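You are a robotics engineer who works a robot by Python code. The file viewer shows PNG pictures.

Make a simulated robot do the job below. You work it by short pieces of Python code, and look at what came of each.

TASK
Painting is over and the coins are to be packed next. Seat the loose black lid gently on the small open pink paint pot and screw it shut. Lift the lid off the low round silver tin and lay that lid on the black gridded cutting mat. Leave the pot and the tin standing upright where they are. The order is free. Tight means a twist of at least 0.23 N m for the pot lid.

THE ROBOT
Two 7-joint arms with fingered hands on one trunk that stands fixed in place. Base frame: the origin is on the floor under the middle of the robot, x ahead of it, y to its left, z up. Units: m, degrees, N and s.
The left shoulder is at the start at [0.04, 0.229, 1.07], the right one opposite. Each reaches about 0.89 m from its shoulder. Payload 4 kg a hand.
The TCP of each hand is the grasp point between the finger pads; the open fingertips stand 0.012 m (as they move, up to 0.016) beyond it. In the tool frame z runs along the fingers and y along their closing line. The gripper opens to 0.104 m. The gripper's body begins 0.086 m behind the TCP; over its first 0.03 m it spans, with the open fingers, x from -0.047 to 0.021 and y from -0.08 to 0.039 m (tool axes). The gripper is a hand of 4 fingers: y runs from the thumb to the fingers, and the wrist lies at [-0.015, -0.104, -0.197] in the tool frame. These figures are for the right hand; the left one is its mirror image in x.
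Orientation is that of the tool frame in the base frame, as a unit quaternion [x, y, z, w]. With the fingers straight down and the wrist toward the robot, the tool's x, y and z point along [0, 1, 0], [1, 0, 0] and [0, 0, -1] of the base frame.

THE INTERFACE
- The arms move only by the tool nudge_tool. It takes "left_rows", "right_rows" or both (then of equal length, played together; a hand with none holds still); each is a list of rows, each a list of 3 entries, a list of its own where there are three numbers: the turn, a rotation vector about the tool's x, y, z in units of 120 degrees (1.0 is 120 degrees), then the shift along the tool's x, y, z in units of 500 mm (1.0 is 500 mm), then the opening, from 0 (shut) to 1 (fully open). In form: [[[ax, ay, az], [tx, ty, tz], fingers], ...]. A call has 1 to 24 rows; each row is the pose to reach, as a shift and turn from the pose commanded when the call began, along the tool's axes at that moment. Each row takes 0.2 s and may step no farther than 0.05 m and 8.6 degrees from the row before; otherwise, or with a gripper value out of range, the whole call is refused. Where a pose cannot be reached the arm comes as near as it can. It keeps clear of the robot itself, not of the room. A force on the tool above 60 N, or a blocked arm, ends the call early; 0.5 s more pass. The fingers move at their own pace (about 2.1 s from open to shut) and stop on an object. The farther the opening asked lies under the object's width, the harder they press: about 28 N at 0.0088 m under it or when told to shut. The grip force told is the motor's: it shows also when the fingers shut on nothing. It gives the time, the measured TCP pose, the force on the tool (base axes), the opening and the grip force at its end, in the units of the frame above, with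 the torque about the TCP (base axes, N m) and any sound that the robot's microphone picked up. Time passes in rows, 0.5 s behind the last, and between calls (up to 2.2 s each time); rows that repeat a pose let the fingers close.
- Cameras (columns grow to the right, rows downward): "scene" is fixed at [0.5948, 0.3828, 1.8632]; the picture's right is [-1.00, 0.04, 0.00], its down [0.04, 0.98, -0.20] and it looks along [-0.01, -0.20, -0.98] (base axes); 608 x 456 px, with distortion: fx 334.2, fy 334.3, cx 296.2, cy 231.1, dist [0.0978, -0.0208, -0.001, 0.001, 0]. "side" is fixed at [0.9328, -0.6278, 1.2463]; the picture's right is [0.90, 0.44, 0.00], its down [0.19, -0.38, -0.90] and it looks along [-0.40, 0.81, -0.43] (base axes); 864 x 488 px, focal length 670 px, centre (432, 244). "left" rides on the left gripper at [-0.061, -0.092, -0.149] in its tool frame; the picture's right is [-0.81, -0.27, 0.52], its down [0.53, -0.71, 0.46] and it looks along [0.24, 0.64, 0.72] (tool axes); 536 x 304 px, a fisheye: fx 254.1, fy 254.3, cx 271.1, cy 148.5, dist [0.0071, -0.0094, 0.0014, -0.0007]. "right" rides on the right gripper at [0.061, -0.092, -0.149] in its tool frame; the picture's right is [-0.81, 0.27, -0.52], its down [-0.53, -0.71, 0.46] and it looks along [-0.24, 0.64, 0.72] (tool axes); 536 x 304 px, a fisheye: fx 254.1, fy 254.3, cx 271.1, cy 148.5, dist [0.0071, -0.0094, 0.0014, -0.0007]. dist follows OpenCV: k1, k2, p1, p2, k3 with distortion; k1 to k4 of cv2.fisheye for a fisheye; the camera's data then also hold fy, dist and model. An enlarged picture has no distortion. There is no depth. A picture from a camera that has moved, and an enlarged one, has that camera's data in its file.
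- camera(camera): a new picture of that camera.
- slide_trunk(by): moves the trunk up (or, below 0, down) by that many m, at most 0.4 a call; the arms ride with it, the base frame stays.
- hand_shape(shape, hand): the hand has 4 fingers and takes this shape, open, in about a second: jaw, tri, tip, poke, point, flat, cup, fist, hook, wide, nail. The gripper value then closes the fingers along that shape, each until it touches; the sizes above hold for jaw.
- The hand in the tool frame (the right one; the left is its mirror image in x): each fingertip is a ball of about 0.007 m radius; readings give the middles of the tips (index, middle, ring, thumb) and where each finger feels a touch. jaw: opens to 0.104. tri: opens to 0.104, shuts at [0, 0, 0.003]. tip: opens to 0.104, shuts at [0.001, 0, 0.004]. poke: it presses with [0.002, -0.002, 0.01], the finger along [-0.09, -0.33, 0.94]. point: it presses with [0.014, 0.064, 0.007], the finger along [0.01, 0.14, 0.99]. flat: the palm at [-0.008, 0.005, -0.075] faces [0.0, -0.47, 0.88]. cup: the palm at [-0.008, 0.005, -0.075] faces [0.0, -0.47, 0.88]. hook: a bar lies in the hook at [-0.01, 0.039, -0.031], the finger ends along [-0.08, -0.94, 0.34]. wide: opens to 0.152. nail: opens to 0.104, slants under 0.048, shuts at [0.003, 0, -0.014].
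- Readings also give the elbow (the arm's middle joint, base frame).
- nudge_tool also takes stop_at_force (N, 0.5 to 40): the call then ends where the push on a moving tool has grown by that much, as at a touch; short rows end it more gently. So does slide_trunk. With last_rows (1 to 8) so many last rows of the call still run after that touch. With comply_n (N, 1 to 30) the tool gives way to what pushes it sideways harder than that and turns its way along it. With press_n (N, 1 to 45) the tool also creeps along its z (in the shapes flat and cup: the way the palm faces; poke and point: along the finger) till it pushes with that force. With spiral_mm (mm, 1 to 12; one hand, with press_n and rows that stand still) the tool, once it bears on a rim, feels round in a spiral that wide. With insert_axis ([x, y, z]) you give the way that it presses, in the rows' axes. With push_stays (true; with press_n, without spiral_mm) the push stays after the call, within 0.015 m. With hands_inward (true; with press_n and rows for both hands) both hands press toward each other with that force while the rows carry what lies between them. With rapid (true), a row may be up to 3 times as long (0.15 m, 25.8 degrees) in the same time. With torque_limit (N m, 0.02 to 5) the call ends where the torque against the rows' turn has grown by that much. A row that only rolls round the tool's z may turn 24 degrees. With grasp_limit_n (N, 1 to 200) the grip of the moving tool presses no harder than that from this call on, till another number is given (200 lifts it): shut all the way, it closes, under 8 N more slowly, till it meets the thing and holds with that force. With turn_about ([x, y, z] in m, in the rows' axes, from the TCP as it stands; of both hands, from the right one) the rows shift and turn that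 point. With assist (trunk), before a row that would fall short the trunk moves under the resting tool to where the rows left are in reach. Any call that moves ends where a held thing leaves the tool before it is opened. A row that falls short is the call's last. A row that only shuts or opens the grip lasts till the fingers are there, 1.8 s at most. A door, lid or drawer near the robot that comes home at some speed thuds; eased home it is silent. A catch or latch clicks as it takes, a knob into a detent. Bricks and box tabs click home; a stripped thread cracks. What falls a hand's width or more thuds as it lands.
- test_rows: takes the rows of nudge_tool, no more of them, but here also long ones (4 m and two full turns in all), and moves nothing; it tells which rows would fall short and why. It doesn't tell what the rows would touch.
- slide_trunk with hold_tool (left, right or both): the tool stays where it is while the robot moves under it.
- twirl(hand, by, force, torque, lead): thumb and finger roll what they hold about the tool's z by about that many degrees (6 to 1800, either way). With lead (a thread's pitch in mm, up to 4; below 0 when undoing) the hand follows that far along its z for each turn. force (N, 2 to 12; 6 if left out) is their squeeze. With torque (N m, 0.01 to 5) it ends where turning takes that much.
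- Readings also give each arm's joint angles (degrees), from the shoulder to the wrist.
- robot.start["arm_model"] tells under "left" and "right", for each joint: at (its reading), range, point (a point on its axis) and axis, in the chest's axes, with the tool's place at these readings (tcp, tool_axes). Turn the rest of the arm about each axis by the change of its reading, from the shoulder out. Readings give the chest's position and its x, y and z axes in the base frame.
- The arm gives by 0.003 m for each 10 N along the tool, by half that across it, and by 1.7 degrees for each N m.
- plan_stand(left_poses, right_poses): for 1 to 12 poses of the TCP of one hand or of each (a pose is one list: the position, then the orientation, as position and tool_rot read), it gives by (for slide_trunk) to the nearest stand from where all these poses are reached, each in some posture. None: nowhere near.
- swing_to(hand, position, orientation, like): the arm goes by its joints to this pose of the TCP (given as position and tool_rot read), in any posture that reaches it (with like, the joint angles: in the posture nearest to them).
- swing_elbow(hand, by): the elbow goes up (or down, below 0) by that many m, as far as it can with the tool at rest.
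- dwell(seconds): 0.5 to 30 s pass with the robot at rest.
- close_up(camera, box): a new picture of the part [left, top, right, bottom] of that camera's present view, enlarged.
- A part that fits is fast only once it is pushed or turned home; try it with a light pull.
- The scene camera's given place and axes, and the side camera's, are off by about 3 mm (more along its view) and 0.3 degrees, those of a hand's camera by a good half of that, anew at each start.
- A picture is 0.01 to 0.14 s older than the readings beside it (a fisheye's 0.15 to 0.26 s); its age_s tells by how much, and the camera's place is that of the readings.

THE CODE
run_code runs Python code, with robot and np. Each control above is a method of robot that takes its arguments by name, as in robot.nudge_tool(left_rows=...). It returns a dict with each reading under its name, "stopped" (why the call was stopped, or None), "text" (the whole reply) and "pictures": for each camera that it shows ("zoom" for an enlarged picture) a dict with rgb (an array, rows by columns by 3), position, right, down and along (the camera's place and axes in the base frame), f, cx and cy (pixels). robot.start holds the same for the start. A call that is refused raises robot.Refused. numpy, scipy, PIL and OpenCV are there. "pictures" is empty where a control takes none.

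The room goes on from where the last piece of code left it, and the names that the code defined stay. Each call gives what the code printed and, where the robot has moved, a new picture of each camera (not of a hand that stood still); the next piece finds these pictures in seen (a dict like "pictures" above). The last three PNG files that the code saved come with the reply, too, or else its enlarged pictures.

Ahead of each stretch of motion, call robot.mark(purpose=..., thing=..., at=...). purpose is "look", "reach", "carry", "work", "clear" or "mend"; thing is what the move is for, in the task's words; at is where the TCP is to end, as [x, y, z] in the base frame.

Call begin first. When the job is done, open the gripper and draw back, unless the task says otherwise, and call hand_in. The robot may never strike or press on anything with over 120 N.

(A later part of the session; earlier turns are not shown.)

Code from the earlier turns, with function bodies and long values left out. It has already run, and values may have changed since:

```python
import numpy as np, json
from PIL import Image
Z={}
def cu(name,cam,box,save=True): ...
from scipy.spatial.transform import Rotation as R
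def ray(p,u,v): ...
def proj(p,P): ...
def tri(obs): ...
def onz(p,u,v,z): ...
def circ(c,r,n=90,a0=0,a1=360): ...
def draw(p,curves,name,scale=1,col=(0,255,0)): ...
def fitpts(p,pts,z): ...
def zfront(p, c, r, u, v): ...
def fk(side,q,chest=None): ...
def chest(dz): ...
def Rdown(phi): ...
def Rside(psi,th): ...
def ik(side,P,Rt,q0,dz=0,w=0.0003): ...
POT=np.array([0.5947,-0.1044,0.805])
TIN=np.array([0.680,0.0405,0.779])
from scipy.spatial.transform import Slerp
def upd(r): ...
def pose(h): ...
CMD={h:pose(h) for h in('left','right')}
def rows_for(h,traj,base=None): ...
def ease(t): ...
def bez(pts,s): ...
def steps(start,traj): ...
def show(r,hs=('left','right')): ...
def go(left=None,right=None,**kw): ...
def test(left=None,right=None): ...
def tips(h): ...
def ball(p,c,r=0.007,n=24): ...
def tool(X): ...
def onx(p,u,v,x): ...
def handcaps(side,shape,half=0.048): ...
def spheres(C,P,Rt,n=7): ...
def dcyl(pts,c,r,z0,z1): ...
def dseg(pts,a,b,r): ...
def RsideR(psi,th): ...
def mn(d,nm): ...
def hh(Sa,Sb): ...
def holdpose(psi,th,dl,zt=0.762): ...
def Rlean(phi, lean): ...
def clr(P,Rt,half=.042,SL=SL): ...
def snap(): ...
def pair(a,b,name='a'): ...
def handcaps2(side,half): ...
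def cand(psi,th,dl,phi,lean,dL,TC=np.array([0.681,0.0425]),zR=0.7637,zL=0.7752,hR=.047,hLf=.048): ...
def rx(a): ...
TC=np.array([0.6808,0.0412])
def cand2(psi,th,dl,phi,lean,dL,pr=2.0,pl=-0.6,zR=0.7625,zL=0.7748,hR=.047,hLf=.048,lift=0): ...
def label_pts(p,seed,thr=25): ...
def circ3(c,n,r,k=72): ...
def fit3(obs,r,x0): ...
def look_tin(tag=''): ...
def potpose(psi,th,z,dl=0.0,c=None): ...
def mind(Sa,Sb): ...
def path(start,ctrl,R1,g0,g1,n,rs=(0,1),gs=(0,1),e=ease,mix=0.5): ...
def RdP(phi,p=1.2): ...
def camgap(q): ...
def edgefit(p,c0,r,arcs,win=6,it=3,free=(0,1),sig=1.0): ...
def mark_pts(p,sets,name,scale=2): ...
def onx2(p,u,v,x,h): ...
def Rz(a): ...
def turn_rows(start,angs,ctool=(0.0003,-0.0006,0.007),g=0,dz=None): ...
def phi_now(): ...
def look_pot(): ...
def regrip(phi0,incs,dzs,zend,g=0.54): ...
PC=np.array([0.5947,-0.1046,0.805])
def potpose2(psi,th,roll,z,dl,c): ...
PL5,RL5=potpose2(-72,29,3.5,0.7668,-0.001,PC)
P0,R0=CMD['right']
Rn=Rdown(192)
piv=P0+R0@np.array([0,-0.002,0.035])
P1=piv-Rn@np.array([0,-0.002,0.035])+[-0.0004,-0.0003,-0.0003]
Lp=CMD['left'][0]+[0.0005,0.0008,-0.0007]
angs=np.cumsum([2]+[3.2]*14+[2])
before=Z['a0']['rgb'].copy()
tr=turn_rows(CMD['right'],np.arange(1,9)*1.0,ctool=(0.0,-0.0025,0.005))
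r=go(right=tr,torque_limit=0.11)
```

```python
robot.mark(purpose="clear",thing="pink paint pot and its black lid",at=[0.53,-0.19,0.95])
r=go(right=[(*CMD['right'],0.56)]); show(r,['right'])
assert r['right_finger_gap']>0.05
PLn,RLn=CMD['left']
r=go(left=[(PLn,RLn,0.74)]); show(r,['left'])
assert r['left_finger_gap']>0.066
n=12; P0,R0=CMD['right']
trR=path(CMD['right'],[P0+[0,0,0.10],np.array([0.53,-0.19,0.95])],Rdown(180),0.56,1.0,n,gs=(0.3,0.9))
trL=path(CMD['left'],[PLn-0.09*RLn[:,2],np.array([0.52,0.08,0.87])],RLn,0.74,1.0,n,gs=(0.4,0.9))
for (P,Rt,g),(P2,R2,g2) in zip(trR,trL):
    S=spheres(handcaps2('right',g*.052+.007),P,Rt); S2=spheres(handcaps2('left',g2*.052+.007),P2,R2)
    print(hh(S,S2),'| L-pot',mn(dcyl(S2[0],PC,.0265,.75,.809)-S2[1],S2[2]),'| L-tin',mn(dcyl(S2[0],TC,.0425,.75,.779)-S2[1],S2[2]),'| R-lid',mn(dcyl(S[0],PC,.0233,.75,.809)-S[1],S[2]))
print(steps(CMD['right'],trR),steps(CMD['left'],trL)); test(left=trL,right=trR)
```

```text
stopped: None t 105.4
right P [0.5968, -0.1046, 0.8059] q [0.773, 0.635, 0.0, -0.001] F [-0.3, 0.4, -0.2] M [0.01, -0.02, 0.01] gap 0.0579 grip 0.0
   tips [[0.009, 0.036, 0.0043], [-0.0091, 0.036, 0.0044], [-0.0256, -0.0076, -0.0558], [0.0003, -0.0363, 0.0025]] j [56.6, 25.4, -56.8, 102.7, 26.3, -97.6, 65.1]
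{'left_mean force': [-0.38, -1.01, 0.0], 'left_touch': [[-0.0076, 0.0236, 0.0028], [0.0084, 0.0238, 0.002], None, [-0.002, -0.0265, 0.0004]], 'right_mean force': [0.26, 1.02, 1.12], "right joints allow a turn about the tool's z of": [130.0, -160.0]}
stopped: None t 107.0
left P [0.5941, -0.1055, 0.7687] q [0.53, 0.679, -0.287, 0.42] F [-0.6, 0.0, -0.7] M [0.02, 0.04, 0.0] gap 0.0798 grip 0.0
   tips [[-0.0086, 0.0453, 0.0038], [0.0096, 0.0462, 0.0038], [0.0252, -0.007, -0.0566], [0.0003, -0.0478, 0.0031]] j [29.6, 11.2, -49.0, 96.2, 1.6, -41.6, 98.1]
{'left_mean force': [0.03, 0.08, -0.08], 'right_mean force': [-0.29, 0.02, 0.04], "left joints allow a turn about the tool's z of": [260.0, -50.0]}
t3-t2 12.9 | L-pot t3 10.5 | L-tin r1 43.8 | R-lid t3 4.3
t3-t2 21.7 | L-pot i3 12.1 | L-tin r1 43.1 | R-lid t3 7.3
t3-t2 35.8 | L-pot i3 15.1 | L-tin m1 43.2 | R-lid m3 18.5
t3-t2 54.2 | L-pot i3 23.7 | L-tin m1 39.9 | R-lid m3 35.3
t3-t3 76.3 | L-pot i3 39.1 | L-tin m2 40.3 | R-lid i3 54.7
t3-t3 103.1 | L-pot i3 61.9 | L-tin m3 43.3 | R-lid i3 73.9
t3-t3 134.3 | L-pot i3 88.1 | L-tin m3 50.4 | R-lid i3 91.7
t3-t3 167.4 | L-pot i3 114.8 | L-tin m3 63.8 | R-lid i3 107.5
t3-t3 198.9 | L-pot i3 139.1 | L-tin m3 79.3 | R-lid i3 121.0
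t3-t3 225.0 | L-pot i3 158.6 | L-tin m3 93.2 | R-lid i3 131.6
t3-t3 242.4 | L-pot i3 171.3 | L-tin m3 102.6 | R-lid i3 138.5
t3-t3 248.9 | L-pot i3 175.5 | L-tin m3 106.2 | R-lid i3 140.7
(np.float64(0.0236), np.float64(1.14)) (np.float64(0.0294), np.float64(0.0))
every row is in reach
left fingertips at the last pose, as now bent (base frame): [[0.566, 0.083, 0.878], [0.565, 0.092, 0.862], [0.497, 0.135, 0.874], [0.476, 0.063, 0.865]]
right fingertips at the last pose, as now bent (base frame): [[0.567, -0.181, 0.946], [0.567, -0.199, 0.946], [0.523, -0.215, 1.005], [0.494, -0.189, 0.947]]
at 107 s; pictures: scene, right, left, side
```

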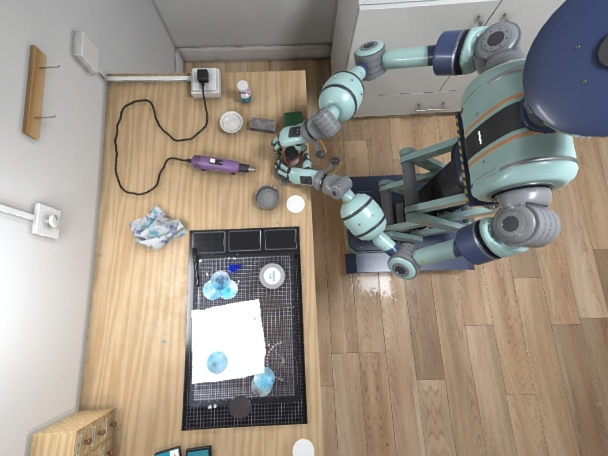

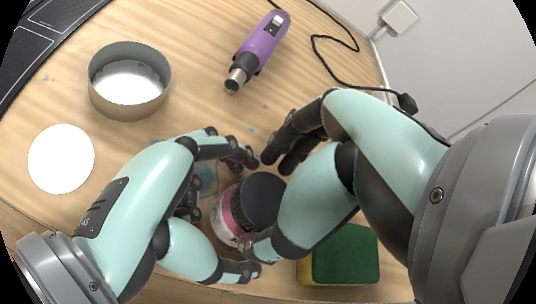

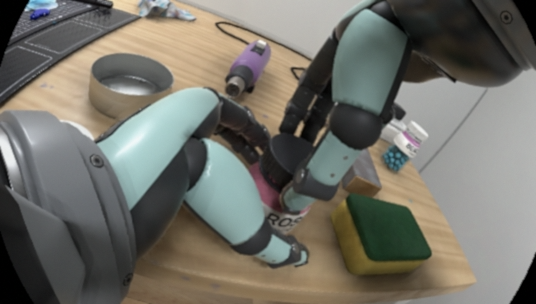

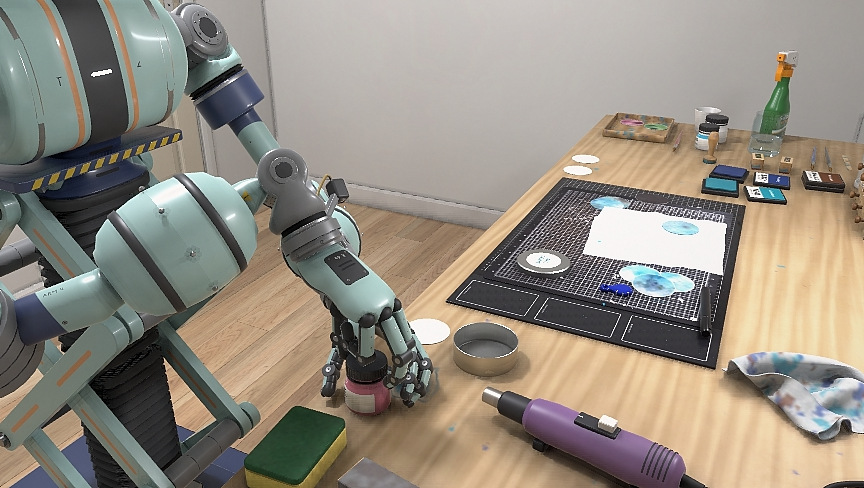

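```python
r=go(left=trL,right=trR); show(r)
p=cu('f1','side',[320,310,530,430],save=False); draw(p,[circ([*POT[:2],.7937],.0235),circ([*TIN[:2],.75],.040)],'a')
cu('f2','side',[470,215,630,305],save=True)
now=robot.camera(camera='scene')['pictures']['scene']['rgb']; st=robot.start['pictures']['scene']['rgb']
Image.fromarray(np.hstack([st[50:456,70:330],now[50:456,70:330]])).resize((1040,812),Image.LANCZOS).save('c.png')
```

```text
stopped: None t 109.8
left P [0.5212, 0.0773, 0.8708] q [0.53, 0.679, -0.287, 0.42] F [1.0, 0.2, 0.9] M [0.0, 0.01, -0.03] gap 0.0985 grip 0.0
   tips [[-0.0092, 0.0584, 0.0025], [0.009, 0.0587, 0.0033], [0.0256, -0.0069, -0.0548], [0.0005, -0.0592, 0.0021]] j [24.9, 44.4, -36.8, 129.6, 23.8, -48.6, 99.6]
right P [0.5311, -0.1904, 0.9518] q [0.71, 0.704, 0.001, 0.0] F [-0.1, 0.0, -0.1] M [0.01, 0.01, 0.03] gap 0.103 grip 0.1
   tips [[0.0088, 0.0563, 0.0029], [-0.0085, 0.058, 0.0036], [-0.0252, -0.007, -0.0549], [0.0003, -0.0593, 0.0021]] j [66.1, 42.4, -44.9, 120.6, 51.2, -105.2, 55.5]
{"left joints allow a turn about the tool's z of": [350.0, -110.0], "right joints allow a turn about the tool's z of": [140.0, -210.0]}
f1 (488, 864, 3) 2726.2 460.5 -268.4
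f2 (488, 864, 3) 3620.1 -205.2 157.6
at 110 s; pictures: scene, right, left, side, a.png, f2.png, c.png
```

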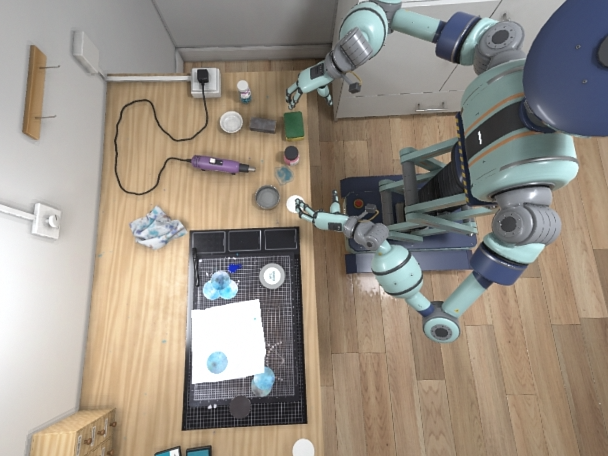

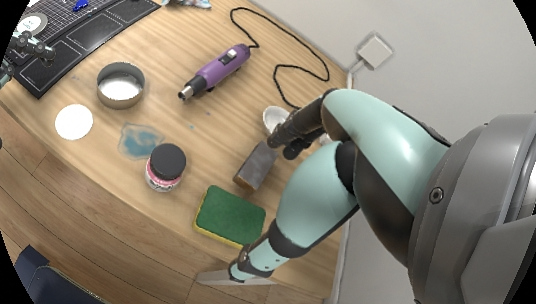

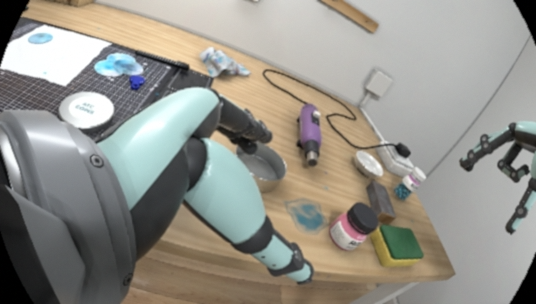

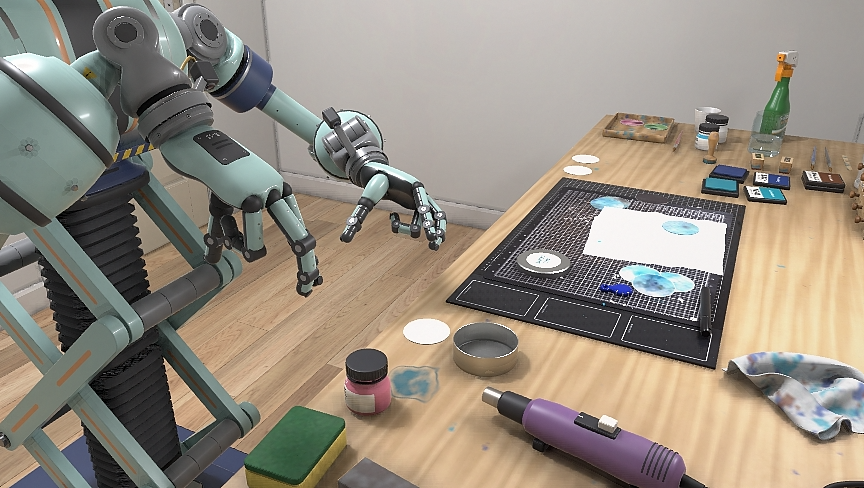

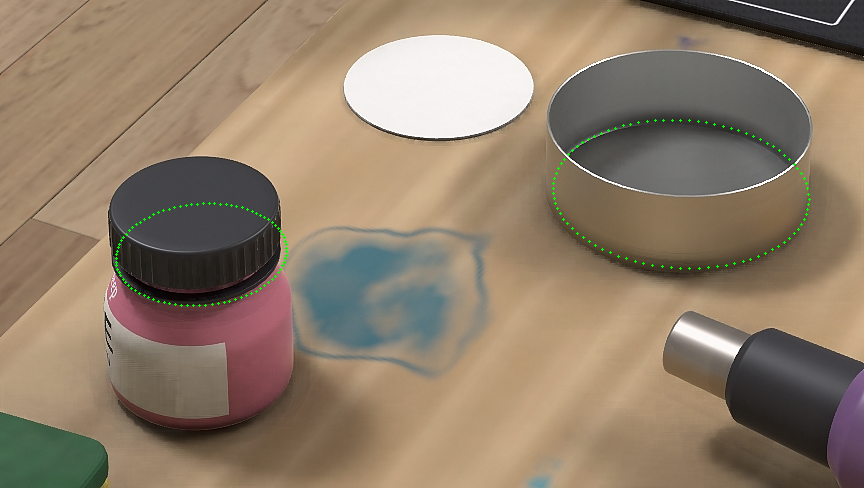

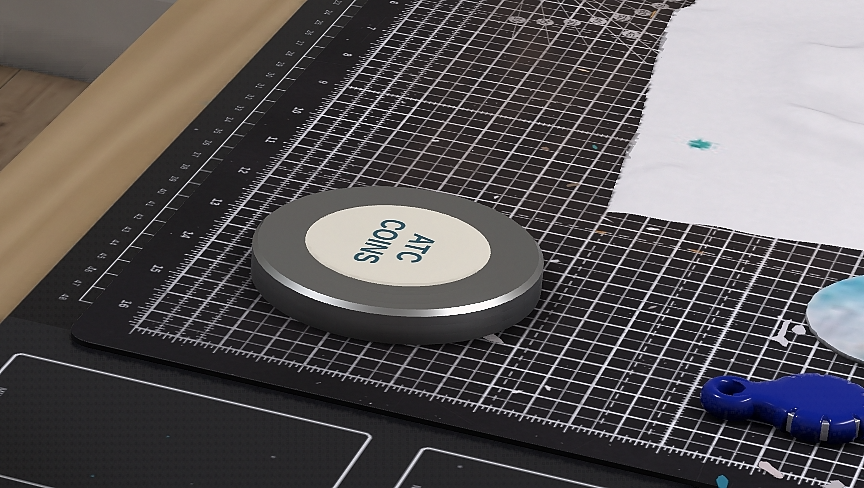

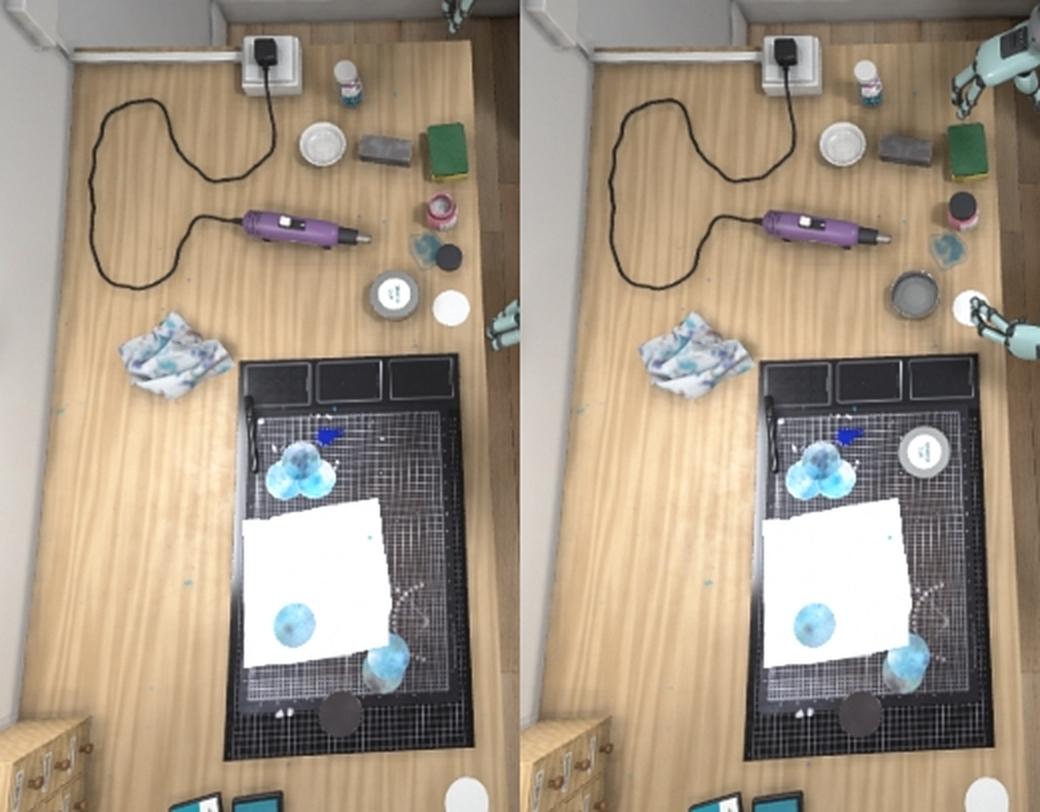

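Request:
hand_in()

```text
Handed in.
```

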